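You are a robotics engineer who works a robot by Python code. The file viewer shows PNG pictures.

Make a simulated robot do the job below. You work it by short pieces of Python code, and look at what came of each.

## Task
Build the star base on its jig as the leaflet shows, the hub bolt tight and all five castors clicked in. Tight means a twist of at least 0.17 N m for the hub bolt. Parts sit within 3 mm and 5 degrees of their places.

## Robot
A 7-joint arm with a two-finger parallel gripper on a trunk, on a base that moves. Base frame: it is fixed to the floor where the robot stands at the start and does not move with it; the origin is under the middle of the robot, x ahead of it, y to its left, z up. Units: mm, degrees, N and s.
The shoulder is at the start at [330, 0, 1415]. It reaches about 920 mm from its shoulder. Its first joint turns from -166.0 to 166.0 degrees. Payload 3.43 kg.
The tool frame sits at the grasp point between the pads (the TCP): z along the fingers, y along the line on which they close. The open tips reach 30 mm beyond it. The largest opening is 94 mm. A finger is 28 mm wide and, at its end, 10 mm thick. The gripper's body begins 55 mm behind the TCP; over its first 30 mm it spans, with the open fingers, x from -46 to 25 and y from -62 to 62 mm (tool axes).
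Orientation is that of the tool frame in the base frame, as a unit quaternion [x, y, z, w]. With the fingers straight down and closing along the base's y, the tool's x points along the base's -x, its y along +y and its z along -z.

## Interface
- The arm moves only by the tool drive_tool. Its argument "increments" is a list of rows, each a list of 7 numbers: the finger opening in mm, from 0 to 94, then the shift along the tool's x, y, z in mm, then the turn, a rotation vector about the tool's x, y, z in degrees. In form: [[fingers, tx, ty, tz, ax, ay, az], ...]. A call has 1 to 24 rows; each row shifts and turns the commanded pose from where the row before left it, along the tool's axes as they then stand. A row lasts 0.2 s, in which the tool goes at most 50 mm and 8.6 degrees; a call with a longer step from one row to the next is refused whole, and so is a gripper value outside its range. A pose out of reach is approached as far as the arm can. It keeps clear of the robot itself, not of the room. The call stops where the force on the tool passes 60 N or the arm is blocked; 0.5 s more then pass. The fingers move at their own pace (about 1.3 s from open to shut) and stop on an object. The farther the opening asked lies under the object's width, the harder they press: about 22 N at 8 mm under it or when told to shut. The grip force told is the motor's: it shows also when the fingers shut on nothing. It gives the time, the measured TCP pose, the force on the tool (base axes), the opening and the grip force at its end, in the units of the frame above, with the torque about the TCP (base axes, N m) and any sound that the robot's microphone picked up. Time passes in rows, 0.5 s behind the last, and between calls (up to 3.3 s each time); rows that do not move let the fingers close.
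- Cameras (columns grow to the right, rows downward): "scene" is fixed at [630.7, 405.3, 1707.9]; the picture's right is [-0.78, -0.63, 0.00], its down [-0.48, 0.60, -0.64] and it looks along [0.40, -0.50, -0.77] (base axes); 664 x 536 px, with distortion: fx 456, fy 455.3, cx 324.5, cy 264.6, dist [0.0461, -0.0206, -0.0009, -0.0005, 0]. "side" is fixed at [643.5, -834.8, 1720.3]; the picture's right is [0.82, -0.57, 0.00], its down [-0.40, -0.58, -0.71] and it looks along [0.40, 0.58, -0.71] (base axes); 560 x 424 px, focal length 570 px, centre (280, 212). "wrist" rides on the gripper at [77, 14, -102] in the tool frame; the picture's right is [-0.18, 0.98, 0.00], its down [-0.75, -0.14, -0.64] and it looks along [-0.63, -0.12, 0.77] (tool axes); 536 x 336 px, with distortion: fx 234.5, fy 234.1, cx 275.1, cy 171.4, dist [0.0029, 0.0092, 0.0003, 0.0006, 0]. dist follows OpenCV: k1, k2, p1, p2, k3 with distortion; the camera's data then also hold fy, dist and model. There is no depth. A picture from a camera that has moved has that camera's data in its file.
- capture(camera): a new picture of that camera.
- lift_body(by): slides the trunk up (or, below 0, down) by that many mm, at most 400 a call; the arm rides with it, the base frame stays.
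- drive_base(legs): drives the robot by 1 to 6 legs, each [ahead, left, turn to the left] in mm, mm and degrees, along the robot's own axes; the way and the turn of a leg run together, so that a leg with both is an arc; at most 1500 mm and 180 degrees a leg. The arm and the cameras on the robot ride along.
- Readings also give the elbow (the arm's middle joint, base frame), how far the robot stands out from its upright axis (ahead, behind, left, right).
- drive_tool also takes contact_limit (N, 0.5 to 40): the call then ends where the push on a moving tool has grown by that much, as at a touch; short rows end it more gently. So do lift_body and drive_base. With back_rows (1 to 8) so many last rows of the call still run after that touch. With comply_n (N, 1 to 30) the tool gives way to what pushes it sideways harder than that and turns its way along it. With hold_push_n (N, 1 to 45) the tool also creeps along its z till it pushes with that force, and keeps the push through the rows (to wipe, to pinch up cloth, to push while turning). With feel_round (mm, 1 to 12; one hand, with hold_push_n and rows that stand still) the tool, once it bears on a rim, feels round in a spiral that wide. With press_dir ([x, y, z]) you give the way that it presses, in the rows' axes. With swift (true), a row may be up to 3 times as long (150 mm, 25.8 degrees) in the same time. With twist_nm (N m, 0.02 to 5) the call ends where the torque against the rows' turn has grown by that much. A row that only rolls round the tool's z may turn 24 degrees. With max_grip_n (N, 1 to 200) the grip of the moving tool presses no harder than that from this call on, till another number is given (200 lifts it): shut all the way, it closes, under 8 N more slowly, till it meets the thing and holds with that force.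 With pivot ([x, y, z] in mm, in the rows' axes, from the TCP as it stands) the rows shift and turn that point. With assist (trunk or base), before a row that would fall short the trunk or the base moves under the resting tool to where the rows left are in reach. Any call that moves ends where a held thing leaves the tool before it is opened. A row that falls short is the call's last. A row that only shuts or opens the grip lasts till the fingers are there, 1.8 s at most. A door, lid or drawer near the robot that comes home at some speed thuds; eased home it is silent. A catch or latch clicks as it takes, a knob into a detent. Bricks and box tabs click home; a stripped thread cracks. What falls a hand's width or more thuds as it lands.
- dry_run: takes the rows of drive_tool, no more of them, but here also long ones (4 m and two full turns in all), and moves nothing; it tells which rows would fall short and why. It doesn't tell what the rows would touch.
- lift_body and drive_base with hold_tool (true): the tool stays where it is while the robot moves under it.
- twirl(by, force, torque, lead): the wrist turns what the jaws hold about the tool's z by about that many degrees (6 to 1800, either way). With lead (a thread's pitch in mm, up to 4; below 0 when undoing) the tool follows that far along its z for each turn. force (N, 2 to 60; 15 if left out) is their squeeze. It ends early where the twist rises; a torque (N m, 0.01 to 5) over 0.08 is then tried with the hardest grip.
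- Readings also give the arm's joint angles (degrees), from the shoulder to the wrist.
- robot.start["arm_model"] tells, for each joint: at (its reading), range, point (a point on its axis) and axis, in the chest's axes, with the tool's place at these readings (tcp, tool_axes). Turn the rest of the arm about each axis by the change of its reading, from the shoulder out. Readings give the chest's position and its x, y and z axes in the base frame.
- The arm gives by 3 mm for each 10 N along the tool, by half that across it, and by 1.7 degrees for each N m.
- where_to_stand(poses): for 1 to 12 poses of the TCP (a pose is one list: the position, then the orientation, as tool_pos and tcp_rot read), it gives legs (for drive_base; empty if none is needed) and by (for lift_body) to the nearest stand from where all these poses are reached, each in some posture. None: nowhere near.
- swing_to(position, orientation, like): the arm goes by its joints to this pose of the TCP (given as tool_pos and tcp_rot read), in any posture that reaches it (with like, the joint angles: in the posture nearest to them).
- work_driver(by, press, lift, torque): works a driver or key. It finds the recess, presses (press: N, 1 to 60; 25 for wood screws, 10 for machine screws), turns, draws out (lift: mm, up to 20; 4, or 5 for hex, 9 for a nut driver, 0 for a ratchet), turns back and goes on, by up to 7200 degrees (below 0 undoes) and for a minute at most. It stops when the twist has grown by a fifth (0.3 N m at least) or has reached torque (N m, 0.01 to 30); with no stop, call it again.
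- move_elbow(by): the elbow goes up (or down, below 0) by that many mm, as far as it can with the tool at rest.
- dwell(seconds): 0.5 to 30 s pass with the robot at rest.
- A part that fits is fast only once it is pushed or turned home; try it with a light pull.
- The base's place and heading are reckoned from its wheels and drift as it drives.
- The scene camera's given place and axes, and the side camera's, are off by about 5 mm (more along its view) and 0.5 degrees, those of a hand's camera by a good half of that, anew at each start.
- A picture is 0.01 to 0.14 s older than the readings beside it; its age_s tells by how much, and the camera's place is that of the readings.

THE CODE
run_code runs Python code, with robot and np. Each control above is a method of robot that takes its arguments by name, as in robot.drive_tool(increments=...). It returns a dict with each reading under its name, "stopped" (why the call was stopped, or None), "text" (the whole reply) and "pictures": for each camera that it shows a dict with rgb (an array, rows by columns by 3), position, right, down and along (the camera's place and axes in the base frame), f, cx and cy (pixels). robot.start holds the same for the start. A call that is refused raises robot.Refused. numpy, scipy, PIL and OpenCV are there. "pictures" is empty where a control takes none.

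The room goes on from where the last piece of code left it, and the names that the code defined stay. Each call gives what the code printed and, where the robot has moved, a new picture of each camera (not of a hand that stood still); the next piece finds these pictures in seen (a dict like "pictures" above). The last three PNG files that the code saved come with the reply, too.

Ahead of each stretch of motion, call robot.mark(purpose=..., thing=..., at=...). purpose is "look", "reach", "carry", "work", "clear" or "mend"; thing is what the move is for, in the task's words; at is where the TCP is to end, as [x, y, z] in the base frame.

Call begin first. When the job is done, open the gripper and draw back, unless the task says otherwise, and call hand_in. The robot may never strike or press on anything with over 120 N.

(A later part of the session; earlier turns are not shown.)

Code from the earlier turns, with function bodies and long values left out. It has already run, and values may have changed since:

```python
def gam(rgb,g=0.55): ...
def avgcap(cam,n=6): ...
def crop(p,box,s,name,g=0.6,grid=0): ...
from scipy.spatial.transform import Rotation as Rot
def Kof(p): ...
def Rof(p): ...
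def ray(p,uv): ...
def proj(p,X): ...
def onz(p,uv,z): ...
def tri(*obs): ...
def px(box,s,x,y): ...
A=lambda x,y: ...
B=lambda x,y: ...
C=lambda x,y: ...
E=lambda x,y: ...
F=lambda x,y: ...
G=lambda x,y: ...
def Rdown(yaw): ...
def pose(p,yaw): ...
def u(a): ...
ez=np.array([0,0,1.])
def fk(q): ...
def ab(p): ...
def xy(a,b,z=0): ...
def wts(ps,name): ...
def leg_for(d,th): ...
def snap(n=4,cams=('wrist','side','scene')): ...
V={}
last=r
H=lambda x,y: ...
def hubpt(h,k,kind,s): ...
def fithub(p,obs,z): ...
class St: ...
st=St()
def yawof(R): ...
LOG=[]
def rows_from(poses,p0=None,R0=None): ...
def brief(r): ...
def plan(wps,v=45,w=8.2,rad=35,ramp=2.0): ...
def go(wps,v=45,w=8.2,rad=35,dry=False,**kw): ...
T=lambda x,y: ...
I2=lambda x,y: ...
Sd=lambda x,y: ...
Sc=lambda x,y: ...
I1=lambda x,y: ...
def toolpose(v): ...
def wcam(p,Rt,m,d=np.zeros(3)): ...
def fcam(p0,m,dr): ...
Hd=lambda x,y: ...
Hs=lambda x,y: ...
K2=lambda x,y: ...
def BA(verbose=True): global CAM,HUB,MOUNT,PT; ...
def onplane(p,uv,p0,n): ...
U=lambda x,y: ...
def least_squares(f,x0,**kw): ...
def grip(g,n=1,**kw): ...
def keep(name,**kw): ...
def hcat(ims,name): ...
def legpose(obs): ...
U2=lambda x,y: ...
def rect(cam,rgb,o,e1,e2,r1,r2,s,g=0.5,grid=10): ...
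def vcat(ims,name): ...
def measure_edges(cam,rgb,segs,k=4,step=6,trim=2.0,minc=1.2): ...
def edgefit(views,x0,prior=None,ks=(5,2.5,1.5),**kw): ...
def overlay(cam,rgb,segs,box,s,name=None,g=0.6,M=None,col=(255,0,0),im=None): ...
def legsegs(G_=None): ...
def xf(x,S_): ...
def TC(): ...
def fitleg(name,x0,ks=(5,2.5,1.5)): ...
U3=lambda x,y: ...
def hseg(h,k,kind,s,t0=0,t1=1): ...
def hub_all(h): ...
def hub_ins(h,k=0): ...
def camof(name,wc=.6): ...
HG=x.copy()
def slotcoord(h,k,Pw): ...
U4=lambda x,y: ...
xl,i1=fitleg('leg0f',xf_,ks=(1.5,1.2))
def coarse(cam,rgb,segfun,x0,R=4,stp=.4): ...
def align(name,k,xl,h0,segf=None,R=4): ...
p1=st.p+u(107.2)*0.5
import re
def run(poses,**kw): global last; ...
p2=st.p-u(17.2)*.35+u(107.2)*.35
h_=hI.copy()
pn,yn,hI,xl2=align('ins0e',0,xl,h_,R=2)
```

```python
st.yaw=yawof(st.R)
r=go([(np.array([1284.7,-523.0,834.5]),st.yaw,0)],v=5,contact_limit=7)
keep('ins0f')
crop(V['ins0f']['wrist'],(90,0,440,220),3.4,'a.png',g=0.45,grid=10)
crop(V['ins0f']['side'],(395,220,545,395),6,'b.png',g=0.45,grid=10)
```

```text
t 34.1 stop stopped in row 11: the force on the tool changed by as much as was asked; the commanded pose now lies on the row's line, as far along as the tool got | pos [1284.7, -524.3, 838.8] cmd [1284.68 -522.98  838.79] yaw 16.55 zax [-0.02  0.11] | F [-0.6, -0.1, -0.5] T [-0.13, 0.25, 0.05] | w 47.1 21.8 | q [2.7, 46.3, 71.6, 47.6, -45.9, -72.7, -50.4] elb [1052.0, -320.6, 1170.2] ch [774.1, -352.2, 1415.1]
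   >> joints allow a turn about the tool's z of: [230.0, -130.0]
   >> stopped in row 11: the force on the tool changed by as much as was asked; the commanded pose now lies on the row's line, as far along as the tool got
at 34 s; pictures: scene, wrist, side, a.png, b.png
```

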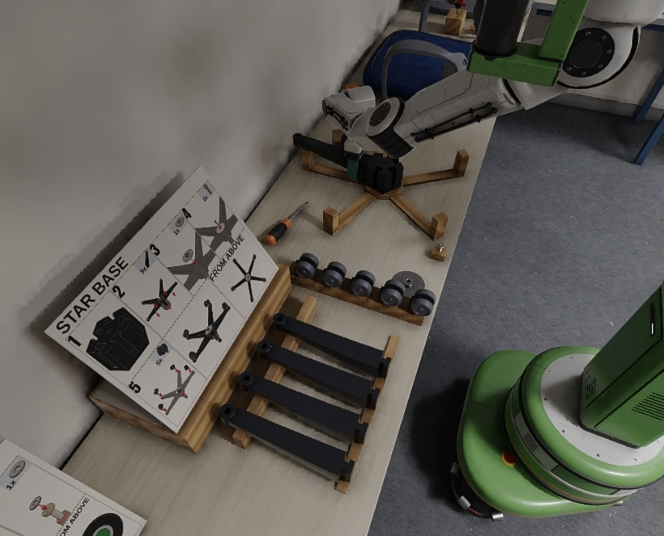

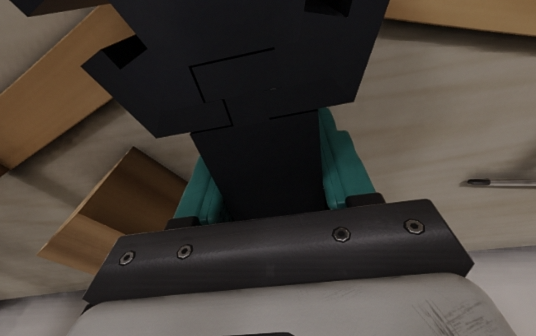

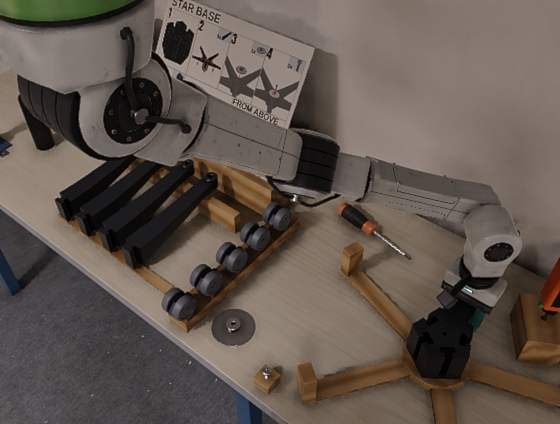

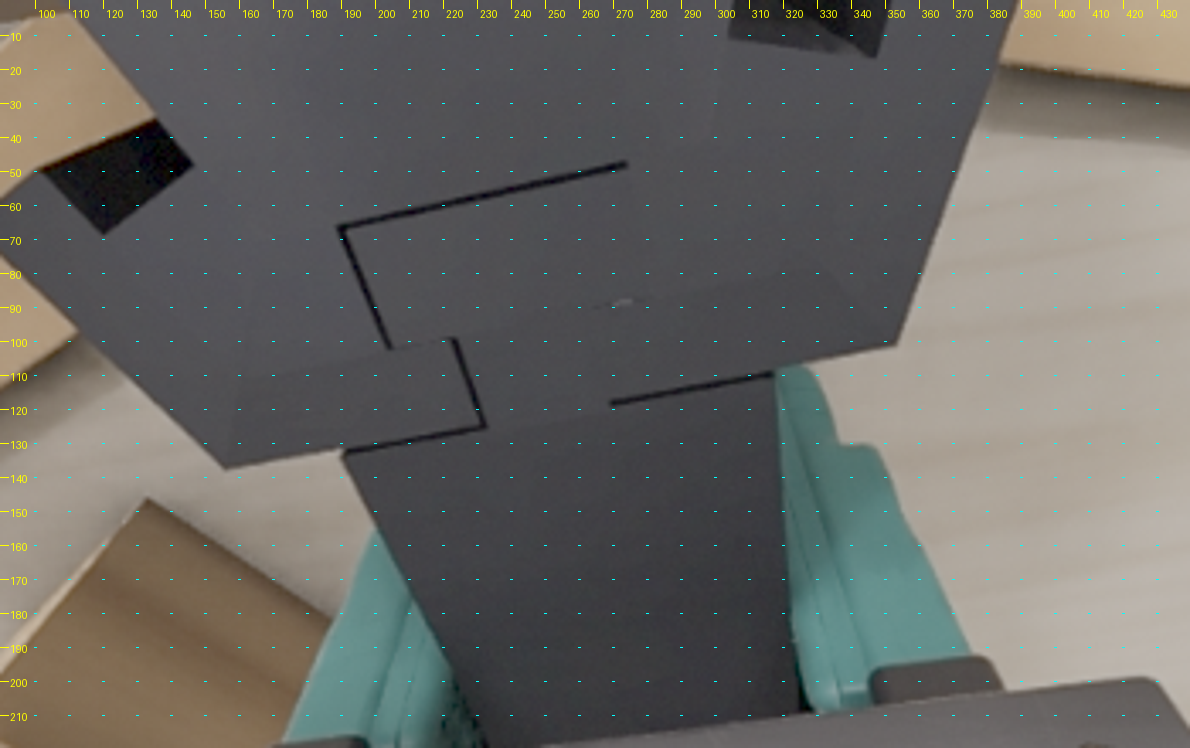

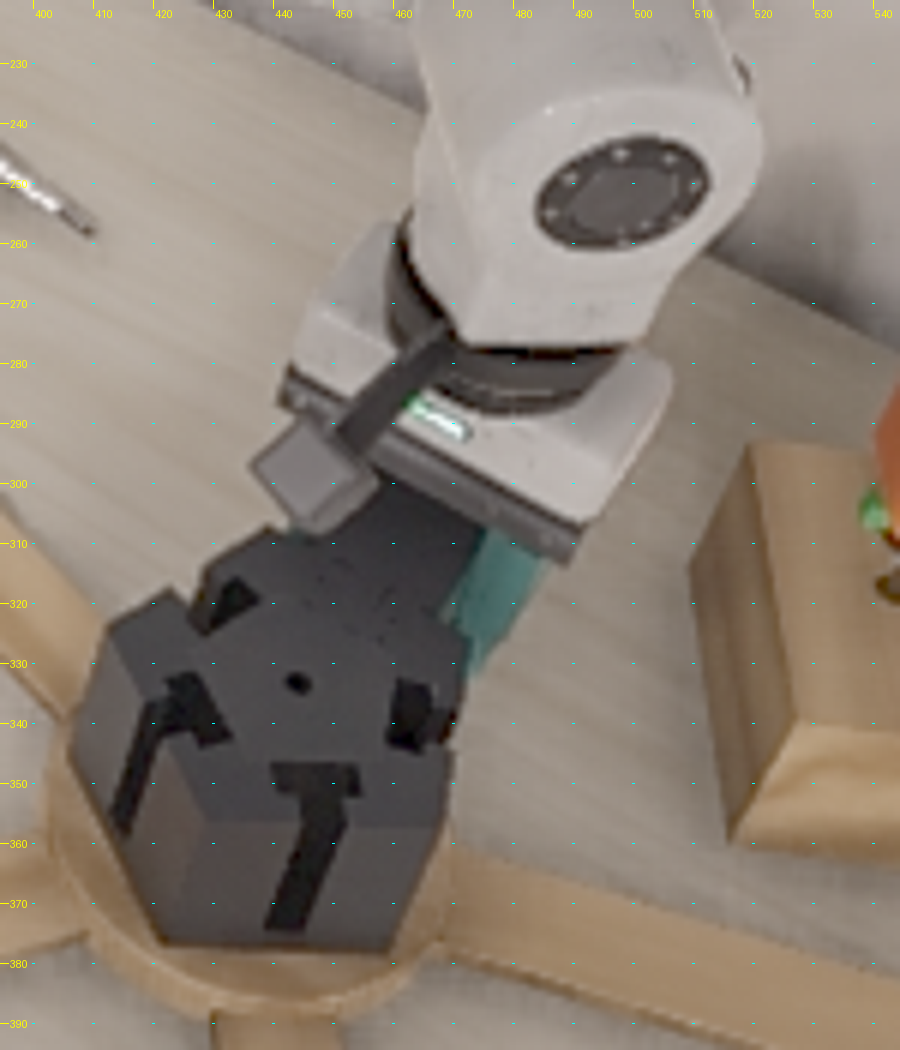

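```python
def zon(cam,uv,P_):
    o,v=ray(cam,uv);t=((P_-o)[:2]@v[:2])/(v[:2]@v[:2]);return o+v*t
for q in [(459,141),(457,320),(452,345)]: print('driver',zon(CAM['scene'],C(*q),PT['drvhole']))
HUBK={0:np.r_[1200.4,-549.1,869.0,17.25,HG[4:]]}
robot.mark(purpose='clear',thing='first leg',at=(st.p+ez*90).tolist())
r=grip(58,1)
def legT(i): return xy(782.1,-342.9,845.5)+(PT['sock%d'%i]-PT['sock0'])*[1,1,0]
gp=legT(1)+u(17.15)*62;gp[2]=815
robot.mark(purpose='reach',thing='second leg',at=gp.tolist())
r=go([(np.r_[st.p[:2],945],st.yaw,58),(xy(850,-400,940),17.15,58),(gp+ez*110,17.15,58),(gp+ez*72,17.15,58)],v=40,rad=35)
keep('leg1h')
def findleg(name,Tw,yaw=17.15):
    p,Rr=V[name]['cmd'];cc=wcam(p,Rr.as_matrix(),MOUNT);rgb=V[name]['wrist']['rgb']
    S_=np.delete(legsegs(),[1,2],0)
    sf=lambda x:Rot.from_euler('z',x[3],degrees=True).apply(S_.reshape(-1,3)).reshape(S_.shape)+x[:3]
    x=coarse(cc,rgb,sf,np.r_[Tw,yaw],R=5,stp=.5)
    x,e,sd,Ms=edgefit([(cc,rgb,sf)],x,prior=np.array([3,3,1,2]),ks=(2,1.2),step=4)
    print('leg',x,ab(x),'err %.2f'%e,'shift',x[:3]-Tw)
    overlay(cc,rgb,sf(x),(170,0,370,130),5,'a.png',M=Ms[0]);return x
xw=findleg('leg1h',legT(1))
```

```text
driver [1384.66 -621.52 1006.36]
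driver [1382.01 -623.46  887.3 ]
driver [1384.03 -621.99  869.22]
t 35.1 stop None | pos [1285.1, -521.9, 839.2] cmd [1284.68 -522.98  838.79] yaw 16.68 zax [-0.02  0.11] | F [0.43, -1.12, -1.1] T [-0.01, -0.02, -0.01] | w 57.9 0.0 | q [2.5, 46.2, 71.6, 47.7, -45.8, -72.8, -50.3] elb [1050.9, -320.5, 1165.6] ch [774.0, -352.1, 1415.2]
   >> joints allow a turn about the tool's z of: [230.0, -130.0]
t 40.0 stop None | pos [882.6, -14.4, 888.3] cmd [884.76 -13.65 887.  ] yaw 17.14 zax [0.23 0.03] | F [0.4, -0.2, -1.1] T [0.0, 0.02, 0.01] | w 57.9 0.1 | q [-106.9, 71.8, 126.1, 96.6, -64.0, -58.4, -4.0] elb [608.5, -47.3, 1280.7] ch [773.7, -351.9, 1415.0]
   >> joints allow a turn about the tool's z of: [150.0, -230.0]
leg [826.51 -31.78 845.44  17.21] [ 782.52 -267.95] err 0.10 shift [ 0.99  0.15 -0.06]
at 40 s; pictures: scene, wrist, side, a.png
```

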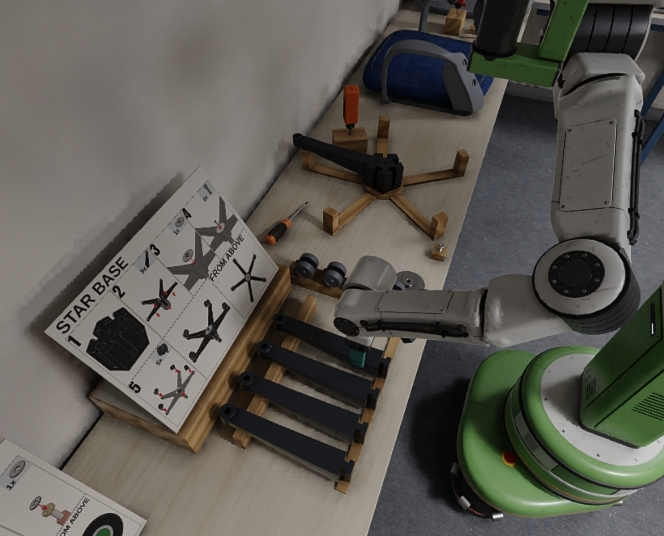

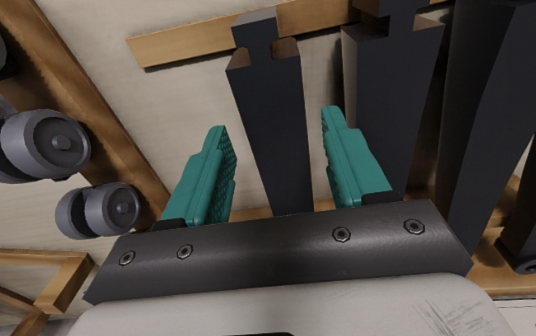

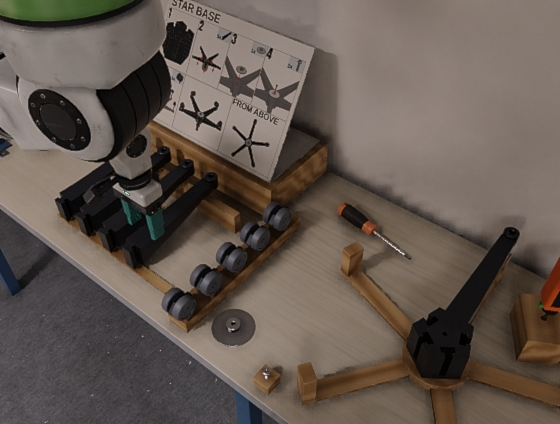

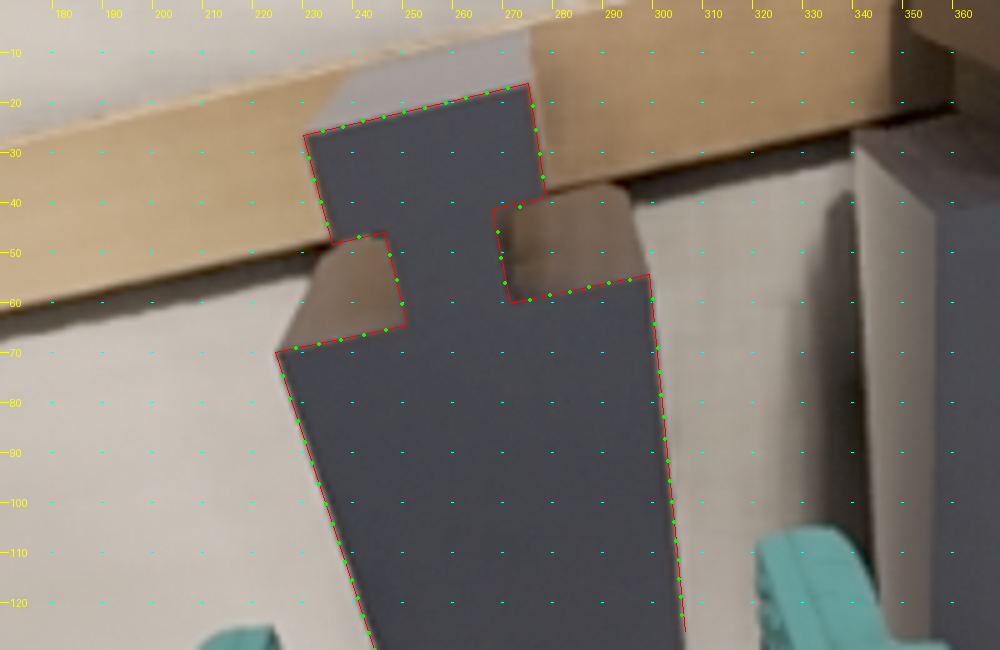

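```python
def pickleg(xw,name):
    gp=xw[:3]+u(xw[3])*62.5;gp[2]=815
    r=go([(gp,xw[3],58)],v=22)
    assert not r['stopped'] and np.linalg.norm(r['ft_force'])<4
    r=grip(0,1)
    keep(name,cams=('wrist',))
    return legintool(name)
def legintool(name,x0=(62,-.3,-30.6,0.1,0.1,-.2)):
    rgb=V[name]['wrist']['rgb'];S_=np.delete(legsegs(),[1,2],0)
    x=coarse(TC(),rgb,lambda x:xf(x,S_),x0,R=3,stp=.25)
    x,e,sd,Ms=edgefit([(TC(),rgb,lambda x:xf(x,S_))],x,prior=np.array([5,5,5,.05,.05,3]),ks=(2.5,1.5))
    x,im=fitleg(name,x,ks=(1.5,1.2));im.save('b.png');return x
def carrypath(k,xl,hub,yaw):
    hv=hub[:3]+u(hub[3]+72*k)*26.45-Rdown(yaw).apply(xf(xl,np.array([(0,0,-53.8)]))[0])+ez*5
    return hv
xl=pickleg(xw,'leg1g')
hb=HUBK[0].copy();hb[:2]=[1200,-549.4]
y1=hb[3]+72+xl[5];hv=carrypath(1,xl,hb,y1);print(hv,y1)
wp=[(np.r_[st.p[:2],950],st.yaw,0),(xy(855,-480,952),45,0),(np.r_[hv[:2],938],y1,0),(hv,y1,0)]
go(wp,v=38,dry=True)
```

```text
t 41.4 stop None | pos [885.4, -14.2, 815.7] cmd [886.22 -13.3  815.  ] yaw 17.14 zax [0.23 0.03] | F [-0.9, 0.2, -0.2] T [0.03, -0.01, -0.03] | w 57.9 0.0 | q [-104.7, 64.0, 128.2, 84.7, -61.5, -53.3, 0.3] elb [632.5, -61.5, 1230.0] ch [773.8, -352.0, 1415.0]
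   >> joints allow a turn about the tool's z of: [180.0, -230.0]
t 42.6 stop None | pos [885.0, -14.2, 815.9] cmd [886.22 -13.3  815.  ] yaw 17.14 zax [0.21 0.15] | F [0.01, 0.0, 0.49] T [0.01, 0.04, 0.0] | w 46.9 21.6 | q [-104.8, 64.0, 128.2, 84.8, -61.4, -53.3, 0.3] elb [635.0, -60.6, 1234.0] ch [773.7, -352.0, 1415.0]
   >> joints allow a turn about the tool's z of: [180.0, -230.0]
leg1g leg in tool [ 62.69   0.15 -29.35   0.16   0.31   0.16] err 0.10 [0.02 0.02 0.05 0.11 0.03 0.04]
[1201.   -459.97  898.45] 89.4116352387827
21 rows
every row is in reach
at 43 s; pictures: scene, wrist, side, b.png
```

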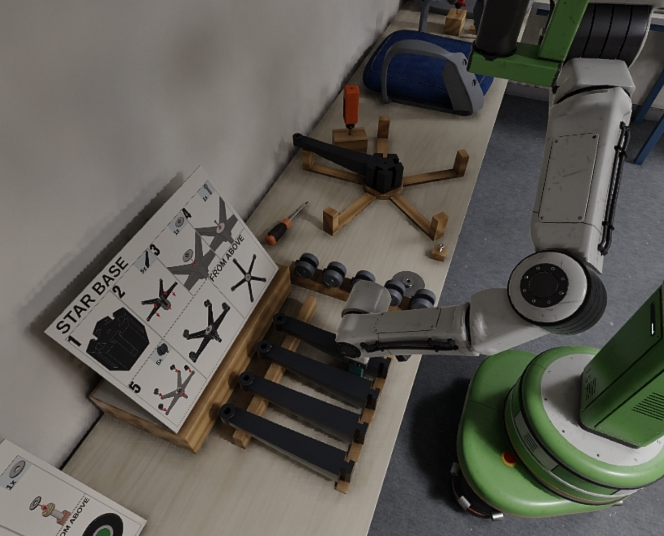

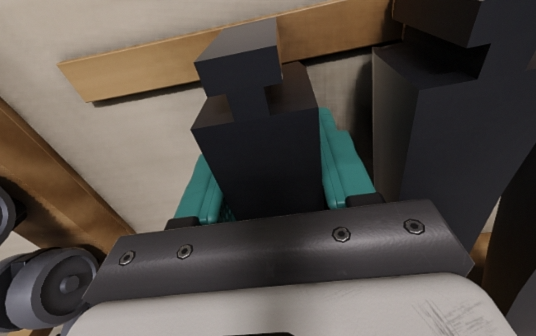

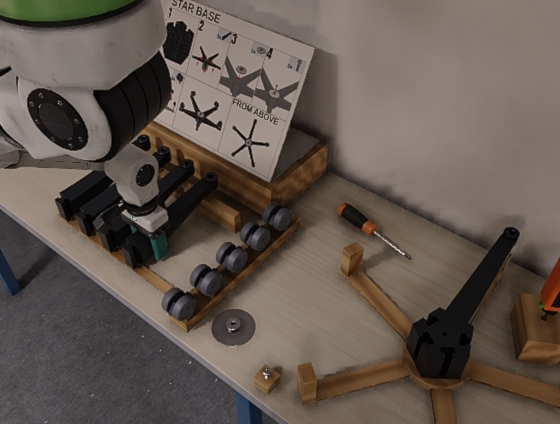

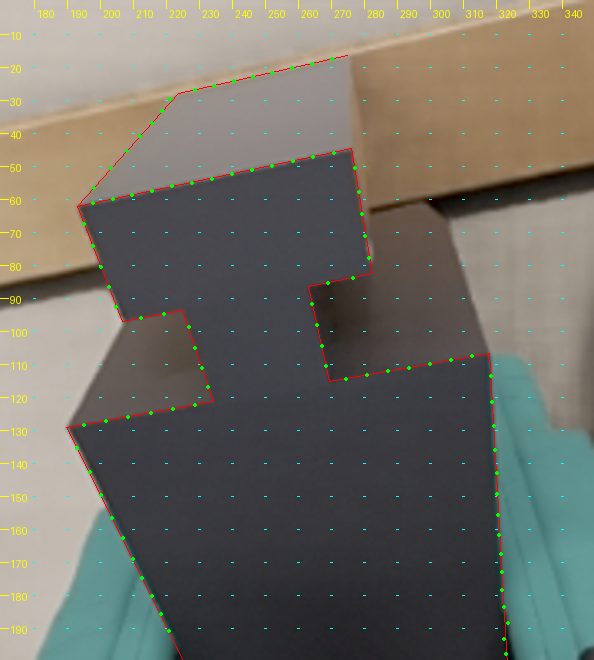

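```python
FILLED={0}
def hub_vis(h,k,inner=False,side=True):
    S_=[hseg(h,k,'face',1,.72,1)]
    if side: S_+=[hseg(h,k,'side',1)]
    if inner: S_+=[hseg(h,k,'inner',1)]
    S_+=[hseg(h,k+1,'face',-1,.62,1)] if (k+1)%5 in FILLED else [hseg(h,k+1,'face',-1),hseg(h,k+1,'side',-1)]
    S_+=[hseg(h,k-1,'face',1,.6,.85)] if (k-1)%5 in FILLED else [hseg(h,k-1,'face',1,0,.55),hseg(h,k-1,'neck',1),hseg(h,k-1,'back',1),hseg(h,k-1,'side',1),hseg(h,k-1,'inner',1,.5,1)]
    return S_
robot.mark(purpose='carry',thing='second leg',at=(hv-ez*59).tolist())
r=go(wp,v=38)
keep('ins1a')
pn,yn,hI,xl2=align('ins1a',1,xl,hb,segf=lambda h:hub_vis(h,1,side=False));print(pn,yn)
```

```text
t 47.2 stop None | pos [1198.5, -460.3, 899.6] cmd [1201.   -459.97  898.45] yaw 89.19 zax [-0.08 -0.24] | F [0.3, 0.4, -2.9] T [-0.17, -0.04, 0.08] | w 46.9 21.5 | q [-23.7, 23.8, 63.5, 89.3, -21.8, -99.6, -114.6] elb [922.6, -271.3, 1081.3] ch [774.0, -352.2, 1415.0]
   >> joints allow a turn about the tool's z of: [320.0, -70.0]
hub [1201.79 -548.97  868.89   17.2 ] err 0.02 [0.1  0.15 0.22 0.17] 16
ins1a leg in tool [ 62.53   0.21 -29.5    0.05   0.39   0.18] err 0.07 [0.03 0.03 0.06 0.14 0.04 0.05]
T bottom in slot [-0.36  1.96  5.26] dyaw -0.04 pitch(far end down) 0.39
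[1203.01 -459.63  893.19] 89.37543194341325
at 47 s; pictures: scene, wrist, side, a.png
```

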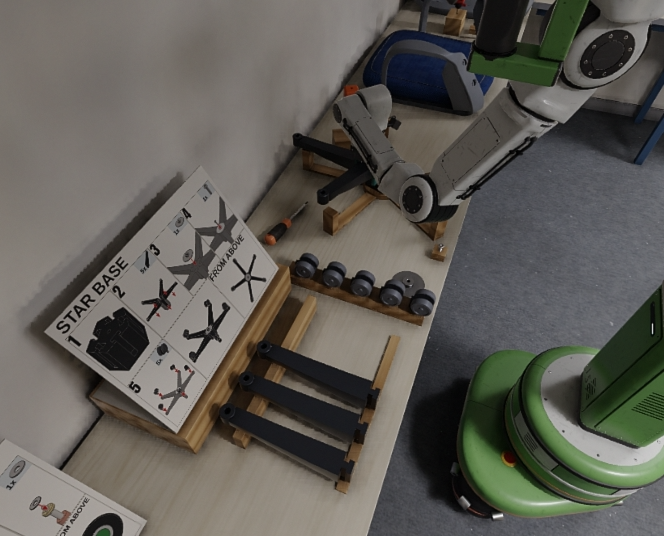

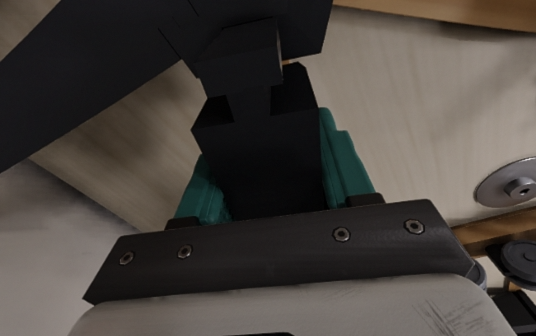

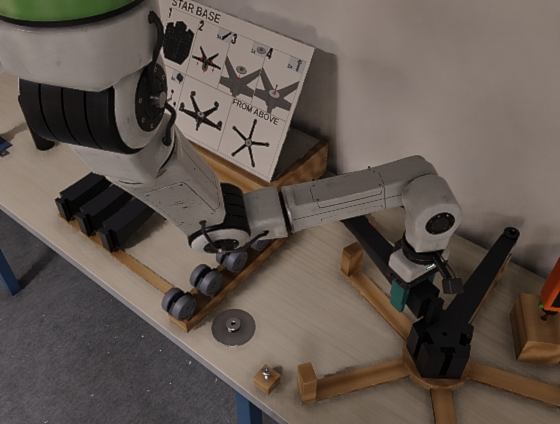

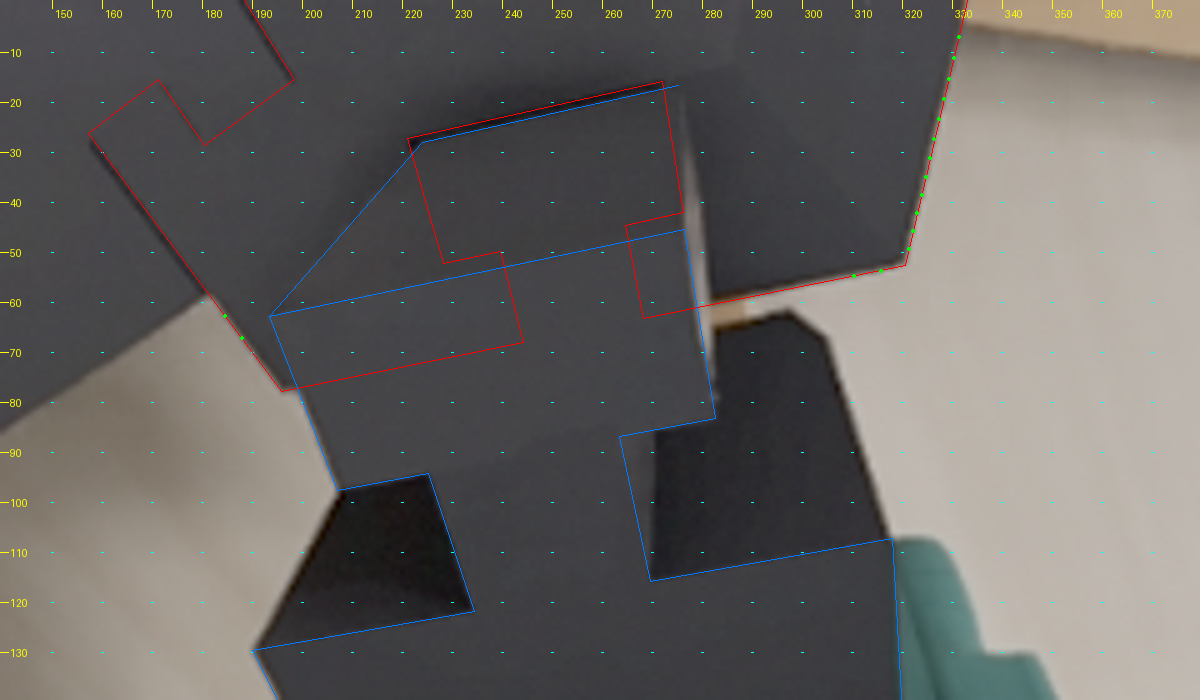

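```python
def tomouth(h,k,xl,dyaw,dpitch,dz,n=3,gain=1.0):
    a=h[3]+72*k;B_=xf(xl,np.array([(0,0,-53.8)]))[0]
    Rn=Rot.from_rotvec(u(a+90)*dpitch,degrees=True)*Rot.from_euler('z',dyaw,degrees=True)*st.R
    cur=st.p+st.R.apply(B_);tg=h[:3]+u(a)*26.45+ez*dz;tg[:2]=cur[:2]+gain*(tg-cur)[:2]
    pn=tg-Rn.apply(B_);rv=(st.R.inv()*Rn).as_rotvec()
    return run([(st.p+(pn-st.p)*t,st.R*Rot.from_rotvec(rv*t),0) for t in np.linspace(0,1,n+1)[1:]])
r=tomouth(hI,1,xl2,0,-.35,1.7,gain=.85)
keep('ins1b',cams=('wrist',))
pn,yn,hI,xl2=align('ins1b',1,xl2,hI,segf=lambda h:hub_vis(h,1,side=False),R=2);print(pn,yn)
```

```text
t 48.1 stop None | pos [1202.5, -460.0, 895.7] cmd [1202.67 -459.83  895.27] yaw 89.51 zax [-0.08  0.24] | F [-1.9, 0.1, -2.4] T [-0.18, 0.08, -0.1] | w 46.9 22.1 | q [-22.8, 24.3, 63.2, 88.2, -21.6, -99.1, -114.9] elb [925.5, -273.1, 1086.1] ch [773.9, -352.1, 1415.0]
   >> joints allow a turn about the tool's z of: [320.0, -70.0]
hub [1200.36 -549.25  868.88   17.11] err 0.02 [0.1  0.15 0.21 0.17] 17
ins1b leg in tool [ 62.54   0.22 -29.56  -0.07   0.44   0.18] err 0.06 [0.03 0.03 0.06 0.15 0.04 0.05]
T bottom in slot [ 0.19 -0.97  1.77] dyaw -0.13 pitch(far end down) 0.09
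[1201.84 -460.01  893.5 ] 89.28005483796268
at 48 s; pictures: scene, wrist, side, a.png
```

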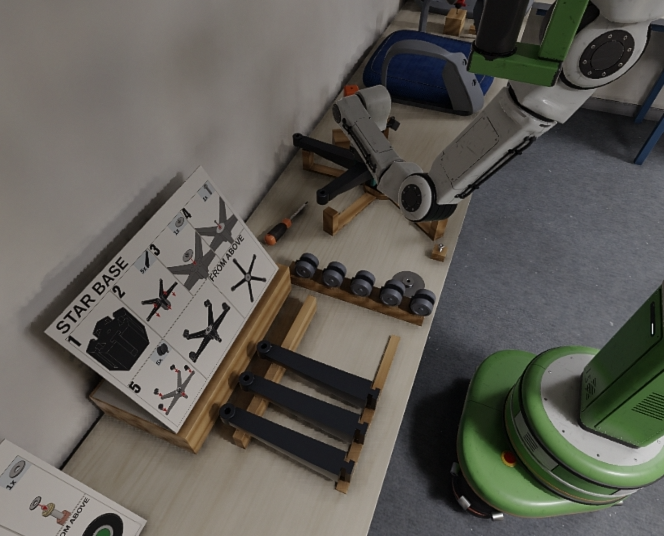

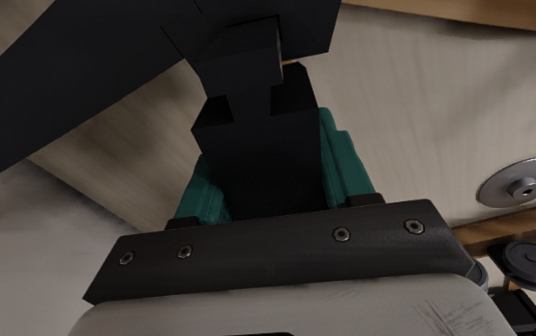

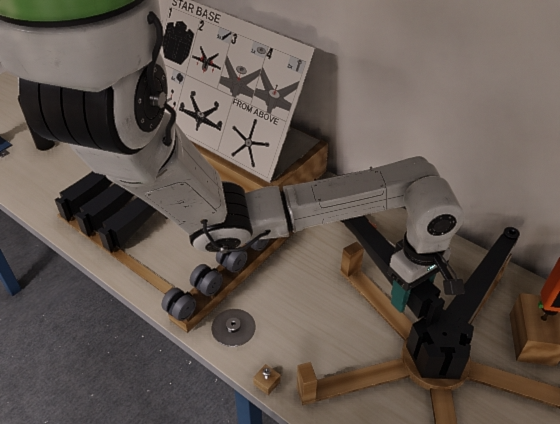

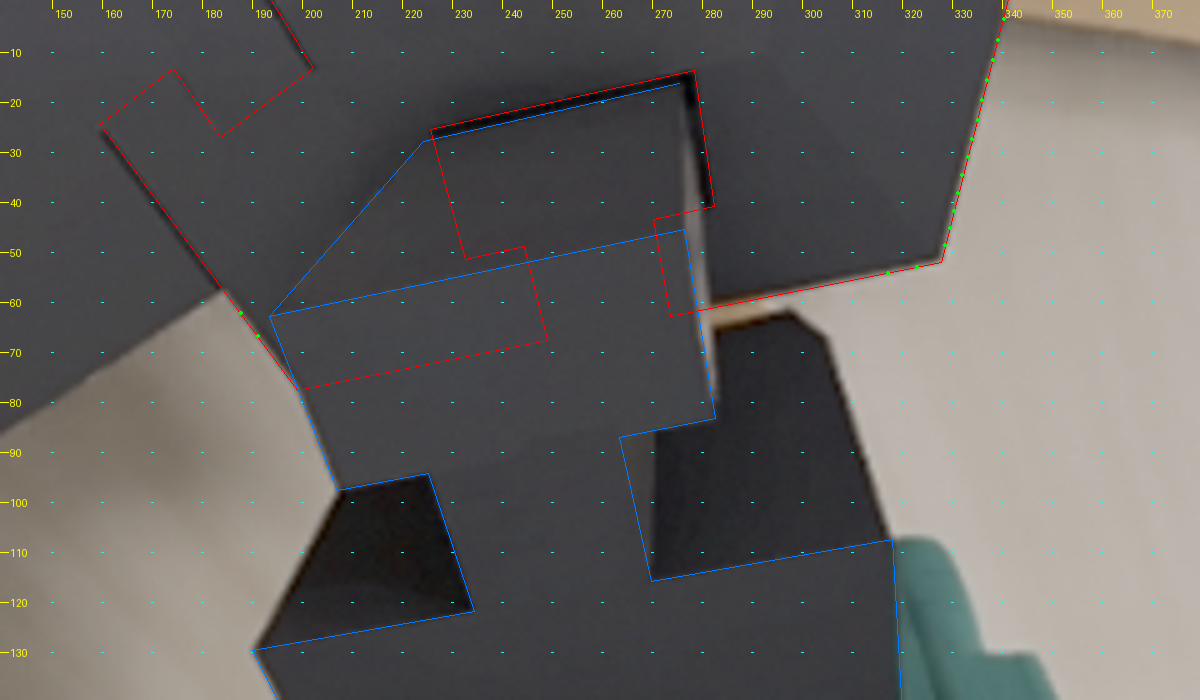

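```python
def rest(s=0.5):
    global last
    last=robot.dwell(seconds=s);brief(last);return last
rest(0.7)
keep('ins1c',cams=('wrist',))
pn,yn,hI,xl2=align('ins1c',1,xl2,hI,segf=lambda h:hub_vis(h,1,side=False),R=2);print(pn,yn)
```

```text
t 48.8 stop None | pos [1202.6, -459.9, 895.7] cmd [1202.67 -459.83  895.27] yaw 89.51 zax [-0.08  0.24] | F [-2.54, -0.89, -2.65] T [-0.21, 0.06, -0.14] | w 46.9 21.7 | q [-22.8, 24.3, 63.2, 88.2, -21.7, -99.1, -114.9] elb [925.5, -273.1, 1086.1] ch [773.9, -352.1, 1415.0]
hub [1200.33 -549.39  868.85   17.07] err 0.00 [0.1  0.15 0.21 0.17] 16
ins1c leg in tool [ 62.54   0.22 -29.56  -0.15   0.46   0.18] err 0.06 [0.03 0.03 0.06 0.15 0.04 0.05]
T bottom in slot [ 0.31 -0.9   1.8 ] dyaw -0.17 pitch(far end down) 0.11
[1201.96 -460.14  893.47] 89.2423886195652
at 49 s; pictures: scene, wrist, side, a.png
```

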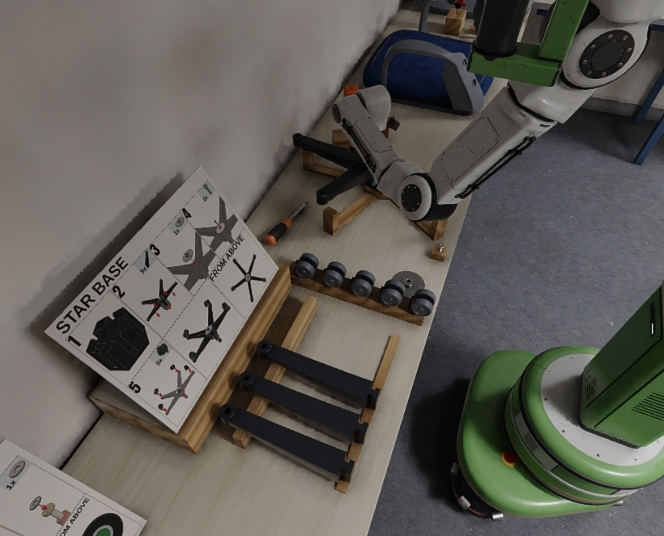

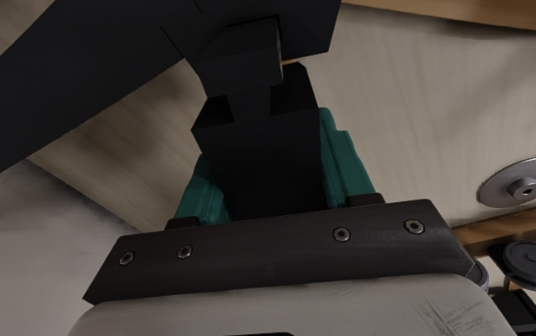

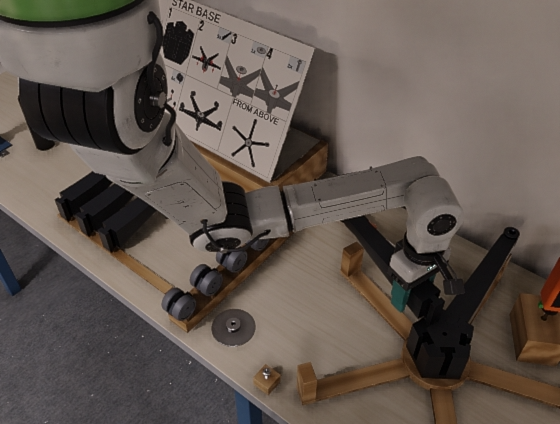

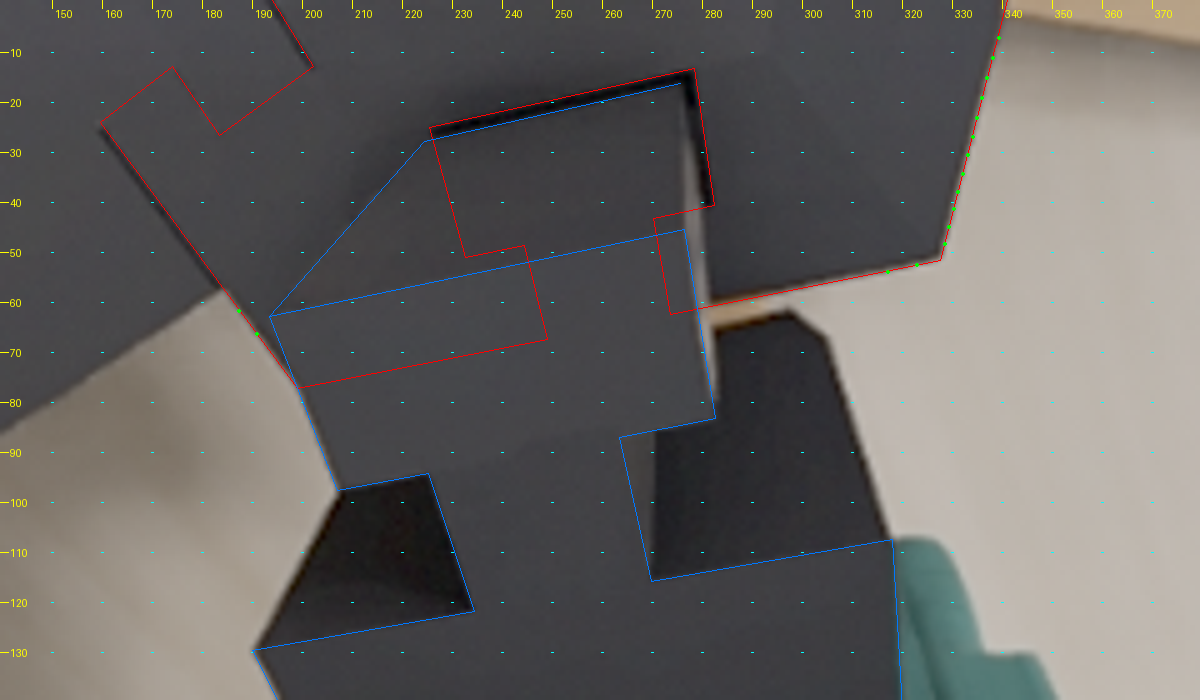

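```python
def slide(pn,lim=7):
    z0=st.p[2];zs=[z0-.4,pn[2]+.2,pn[2]-1.5,pn[2]-4,pn[2]-8]+list(np.arange(pn[2]-13,pn[2]-49,-5))+[pn[2]-51.5,pn[2]-54,pn[2]-56,pn[2]-57.5]
    return run([(np.r_[pn[:2],z],st.R,0) for z in zs],contact_limit=lim)
pn=st.p+u(179.2)*.85-u(89.2)*.3;pn[2]=893.4
r=slide(pn)
keep('ins1f',cams=('wrist',))
crop(V['ins1f']['wrist'],(90,0,440,220),3,'a.png',g=0.45,grid=10)
```

```text
t 52.7 stop stopped in row 17: the force on the tool changed by as much as was asked; the commanded pose now lies on the row's line, as far along as the tool got | pos [1200.9, -460.4, 840.7] cmd [1201.82 -460.12  840.7 ] yaw 89.60 zax [0.16 0.32] | F [-1.0, 0.4, -3.7] T [-0.12, 0.01, -0.05] | w 46.9 22.1 | q [-21.5, 22.7, 63.2, 79.6, -19.9, -90.3, -113.3] elb [918.7, -281.4, 1081.2] ch [774.9, -351.8, 1415.6]
   >> joints allow a turn about the tool's z of: [320.0, -70.0]
   >> stopped in row 17: the force on the tool changed by as much as was asked; the commanded pose now lies on the row's line, as far along as the tool got
at 53 s; pictures: scene, wrist, side, a.png
```

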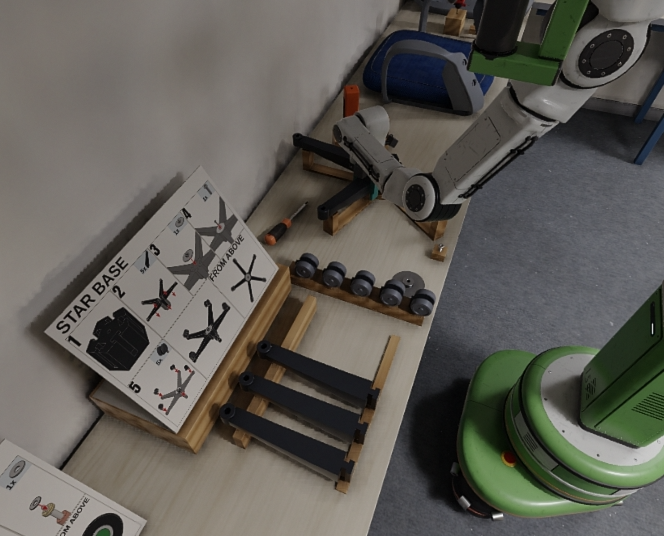

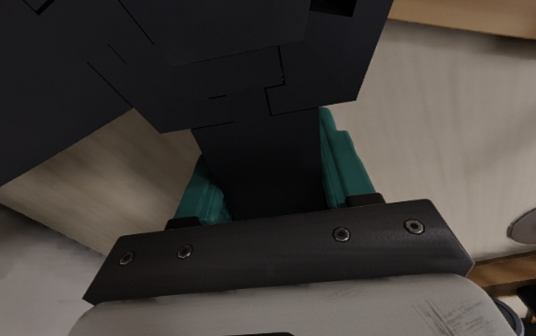

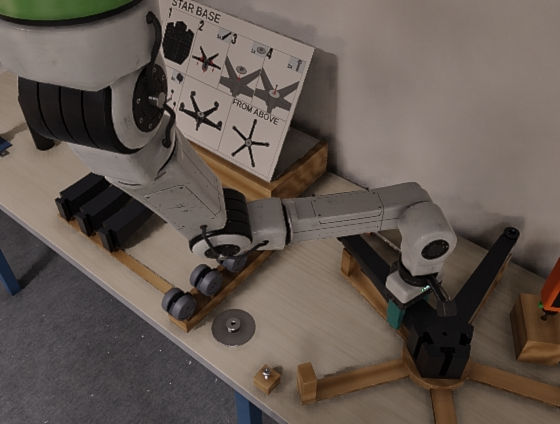

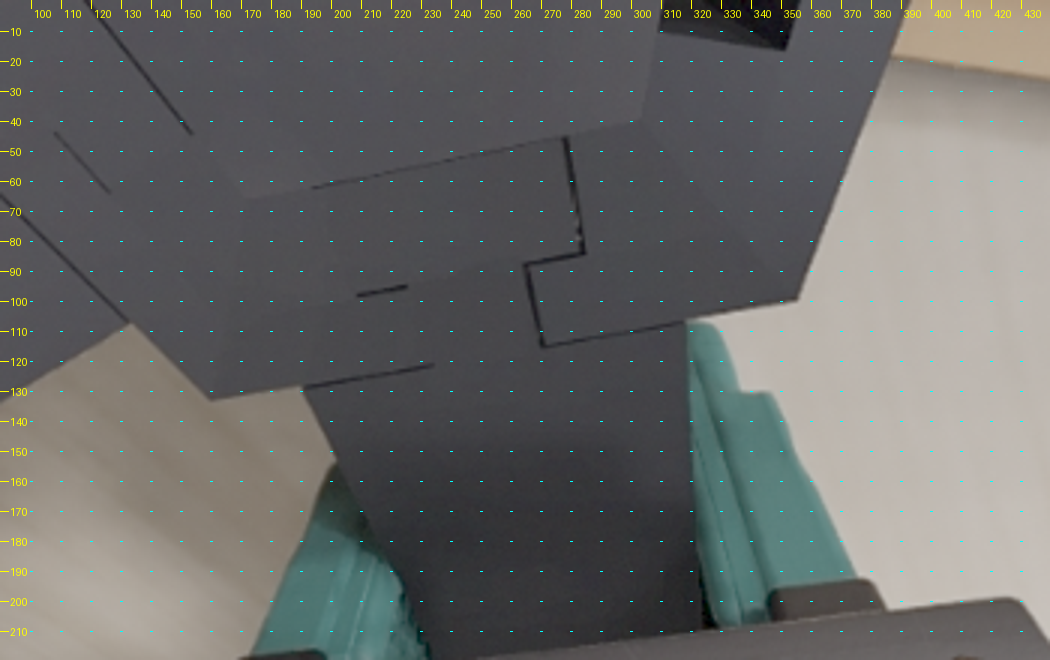

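```python
FILLED.add(1)
NTH=['first','second','third','fourth','fifth']
def nextleg(i,via):
    robot.mark(purpose='clear',thing=NTH[i-1]+' leg',at=(st.p+ez*90).tolist())
    r=grip(58,1)
    gp=legT(i)+u(17.15)*63;gp[2]=815
    robot.mark(purpose='reach',thing=NTH[i]+' leg',at=gp.tolist())
    r=go([(np.r_[st.p[:2],945],st.yaw,58)]+via+[(gp+ez*110,17.15,58),(gp+ez*72,17.15,58)],v=42,rad=35)
    assert not r['stopped']
    keep('leg%dh'%i)
    xw=findleg('leg%dh'%i,legT(i))
    assert np.linalg.norm(xw[:3]-legT(i))<5.5
    return xw
xw=nextleg(2,[])
xl=pickleg(xw,'leg2g')
hb[:2]=[1200.5,-549.3]
y1=hb[3]-72+xl[5];hv=carrypath(4,xl,hb,y1);print(hv,y1)
wp=[(np.r_[st.p[:2],950],st.yaw,0),(xy(870,-520,955),-35,0),(xy(940,-850,950),y1,0),(np.r_[hv[:2],940],y1,0),(hv,y1,0)]
def clearance(wp,P_,**kw):
    m=1e9
    for p,R,g in plan(wp,**kw):
        d=R.apply([-1,0,0]);t=np.clip((P_-p)[:2]@d[:2],-62,207);m=min(m,np.linalg.norm((p+d*t-P_)[:2]))
    return m
print('leg axis to driver',clearance(wp,PT['drvhole'],v=10))
go(wp,v=42,dry=True)
```

```text
t 54.3 stop None | pos [1201.2, -457.9, 840.4] cmd [1201.82 -460.12  840.7 ] yaw 89.60 zax [0.   0.32] | F [-0.21, 0.24, -0.67] T [-0.02, 0.04, -0.01] | w 58.0 0.0 | q [-21.3, 22.8, 63.1, 79.4, -19.9, -90.2, -113.3] elb [921.1, -279.8, 1081.4] ch [774.7, -351.8, 1415.8]
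   >> joints allow a turn about the tool's z of: [320.0, -70.0]
t 58.7 stop None | pos [863.5, 58.3, 886.8] cmd [863.5   57.58 887.  ] yaw 17.25 zax [ 0.13 -0.1 ] | F [0.3, -0.4, -0.6] T [-0.01, -0.03, 0.0] | w 58.0 0.0 | q [-112.2, 64.2, 114.0, 84.8, -64.1, -65.9, 15.4] elb [596.1, -74.0, 1242.9] ch [774.6, -351.6, 1415.3]
   >> joints allow a turn about the tool's z of: [160.0, -230.0]
leg [804.17  38.4  845.76  17.23] [ 781.29 -194.3 ] err 0.09 shift [ 0.87 -0.6   0.26]
t 60.1 stop None | pos [863.1, 57.0, 815.4] cmd [863.86  56.92 815.  ] yaw 17.14 zax [ 0.13 -0.1 ] | F [0.4, 0.0, 0.0] T [-0.04, 0.01, 0.02] | w 58.0 0.1 | q [-109.5, 57.1, 115.0, 73.0, -61.4, -59.9, 20.3] elb [625.2, -86.2, 1199.6] ch [774.6, -351.7, 1415.3]
   >> joints allow a turn about the tool's z of: [160.0, -230.0]
t 61.7 stop None | pos [863.2, 57.1, 815.2] cmd [863.86  56.92 815.  ] yaw 17.14 zax [ 0.13 -0.1 ] | F [-0.14, 0.07, 0.14] T [0.01, 0.04, 0.01] | w 46.9 22.0 | q [-109.5, 57.0, 115.0, 72.9, -61.4, -59.9, 20.3] elb [624.8, -85.7, 1198.8] ch [774.6, -351.6, 1415.3]
   >> joints allow a turn about the tool's z of: [160.0, -230.0]
leg2g leg in tool [ 62.58  -0.31 -30.43   0.11   0.24  -0.41] err 0.10 [0.02 0.02 0.06 0.11 0.04 0.04]
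[1251.98 -622.21  897.37] -55.16297052216905
leg axis to driver 109.42438553281576
25 rows
every row is in reach
at 62 s; pictures: scene, wrist, side, a.png, b.png
```

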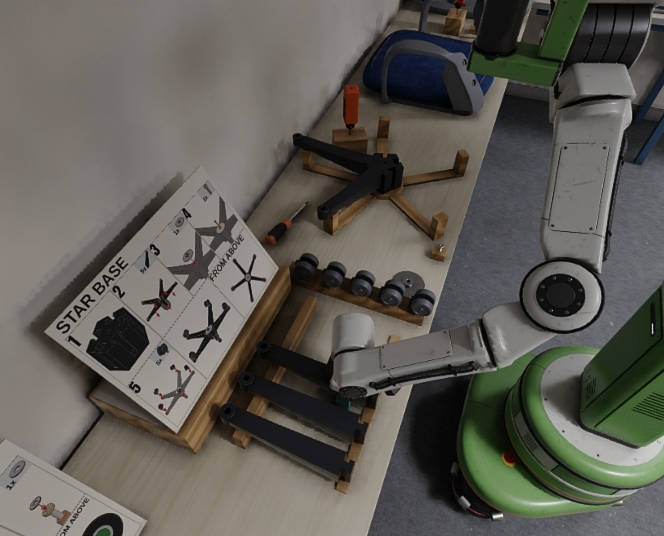

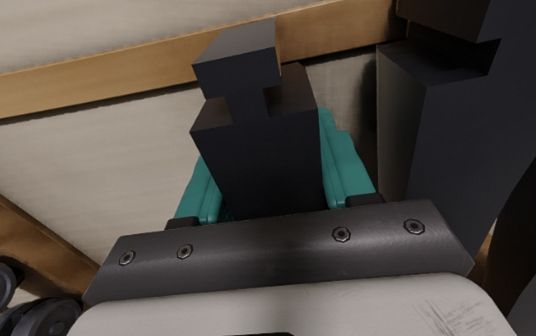

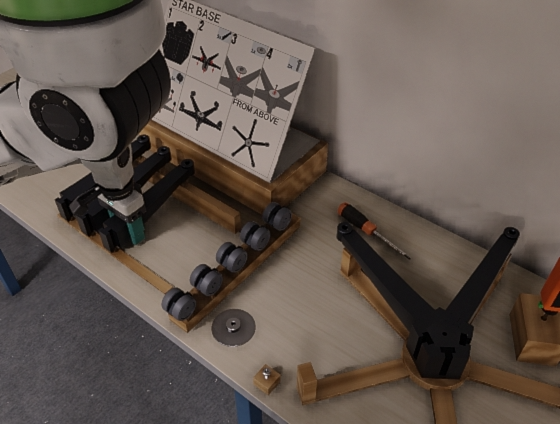

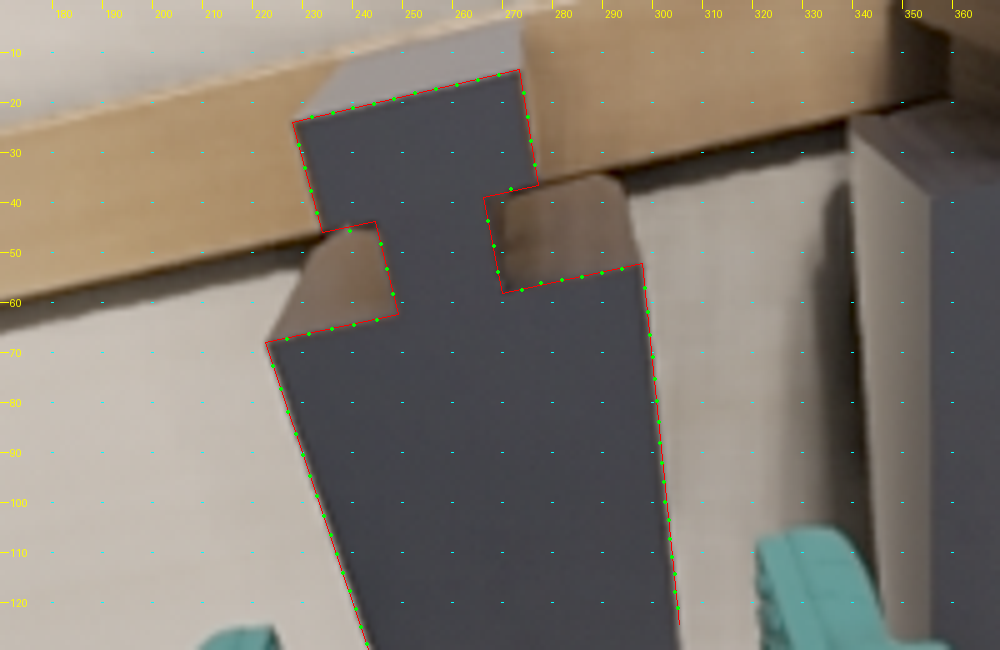

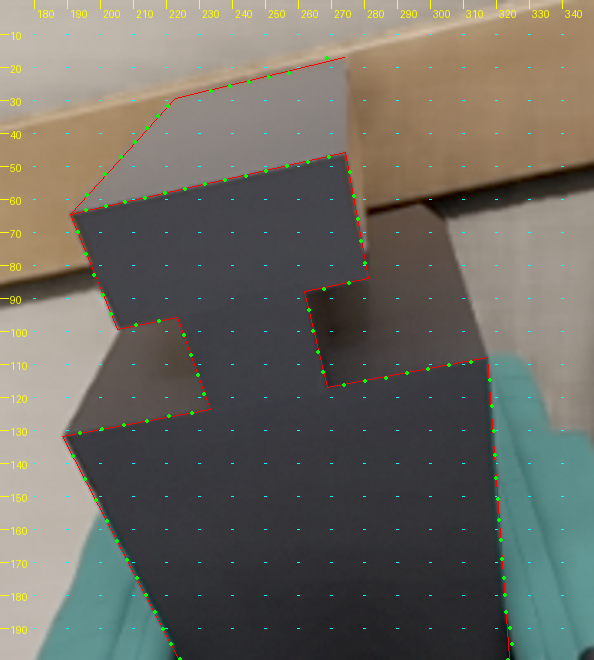

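```python
def vfit(wp,v=38,w=8.2):
    while len(plan(wp,v,w))>24 and v<49: v+=1
    return v
robot.mark(purpose='carry',thing='third leg',at=(hv-ez*59).tolist())
r=go(wp,v=vfit(wp))
keep('ins4a')
pn,yn,hI,xl2=align('ins4a',4,xl,hb,segf=lambda h:hub_vis(h,4,side=False));print(pn,yn)
```

```text
t 67.5 stop None | pos [1253.7, -622.6, 896.0] cmd [1251.98 -622.21  897.37] yaw -55.03 zax [ 0.1  -0.05] | F [0.2, 0.0, -2.8] T [0.07, 0.05, -0.02] | w 46.9 21.7 | q [11.7, 46.7, 66.3, 56.5, -42.2, -82.2, 9.2] elb [1055.0, -362.3, 1171.6] ch [774.9, -351.9, 1415.5]
   >> joints allow a turn about the tool's z of: [170.0, -200.0]
hub [1199.15 -549.44  870.67   17.05] err 0.05 [0.07 0.1  0.3  0.09] 24
ins4a leg in tool [ 62.61  -0.2  -30.54   0.27   0.31  -0.25] err 0.10 [0.02 0.03 0.06 0.12 0.04 0.05]
T bottom in slot [0.57 1.24 3.44] dyaw -0.04 pitch(far end down) 0.31
[1250.6  -622.49  893.93] -55.20684387767752
at 68 s; pictures: scene, wrist, side, a.png
```

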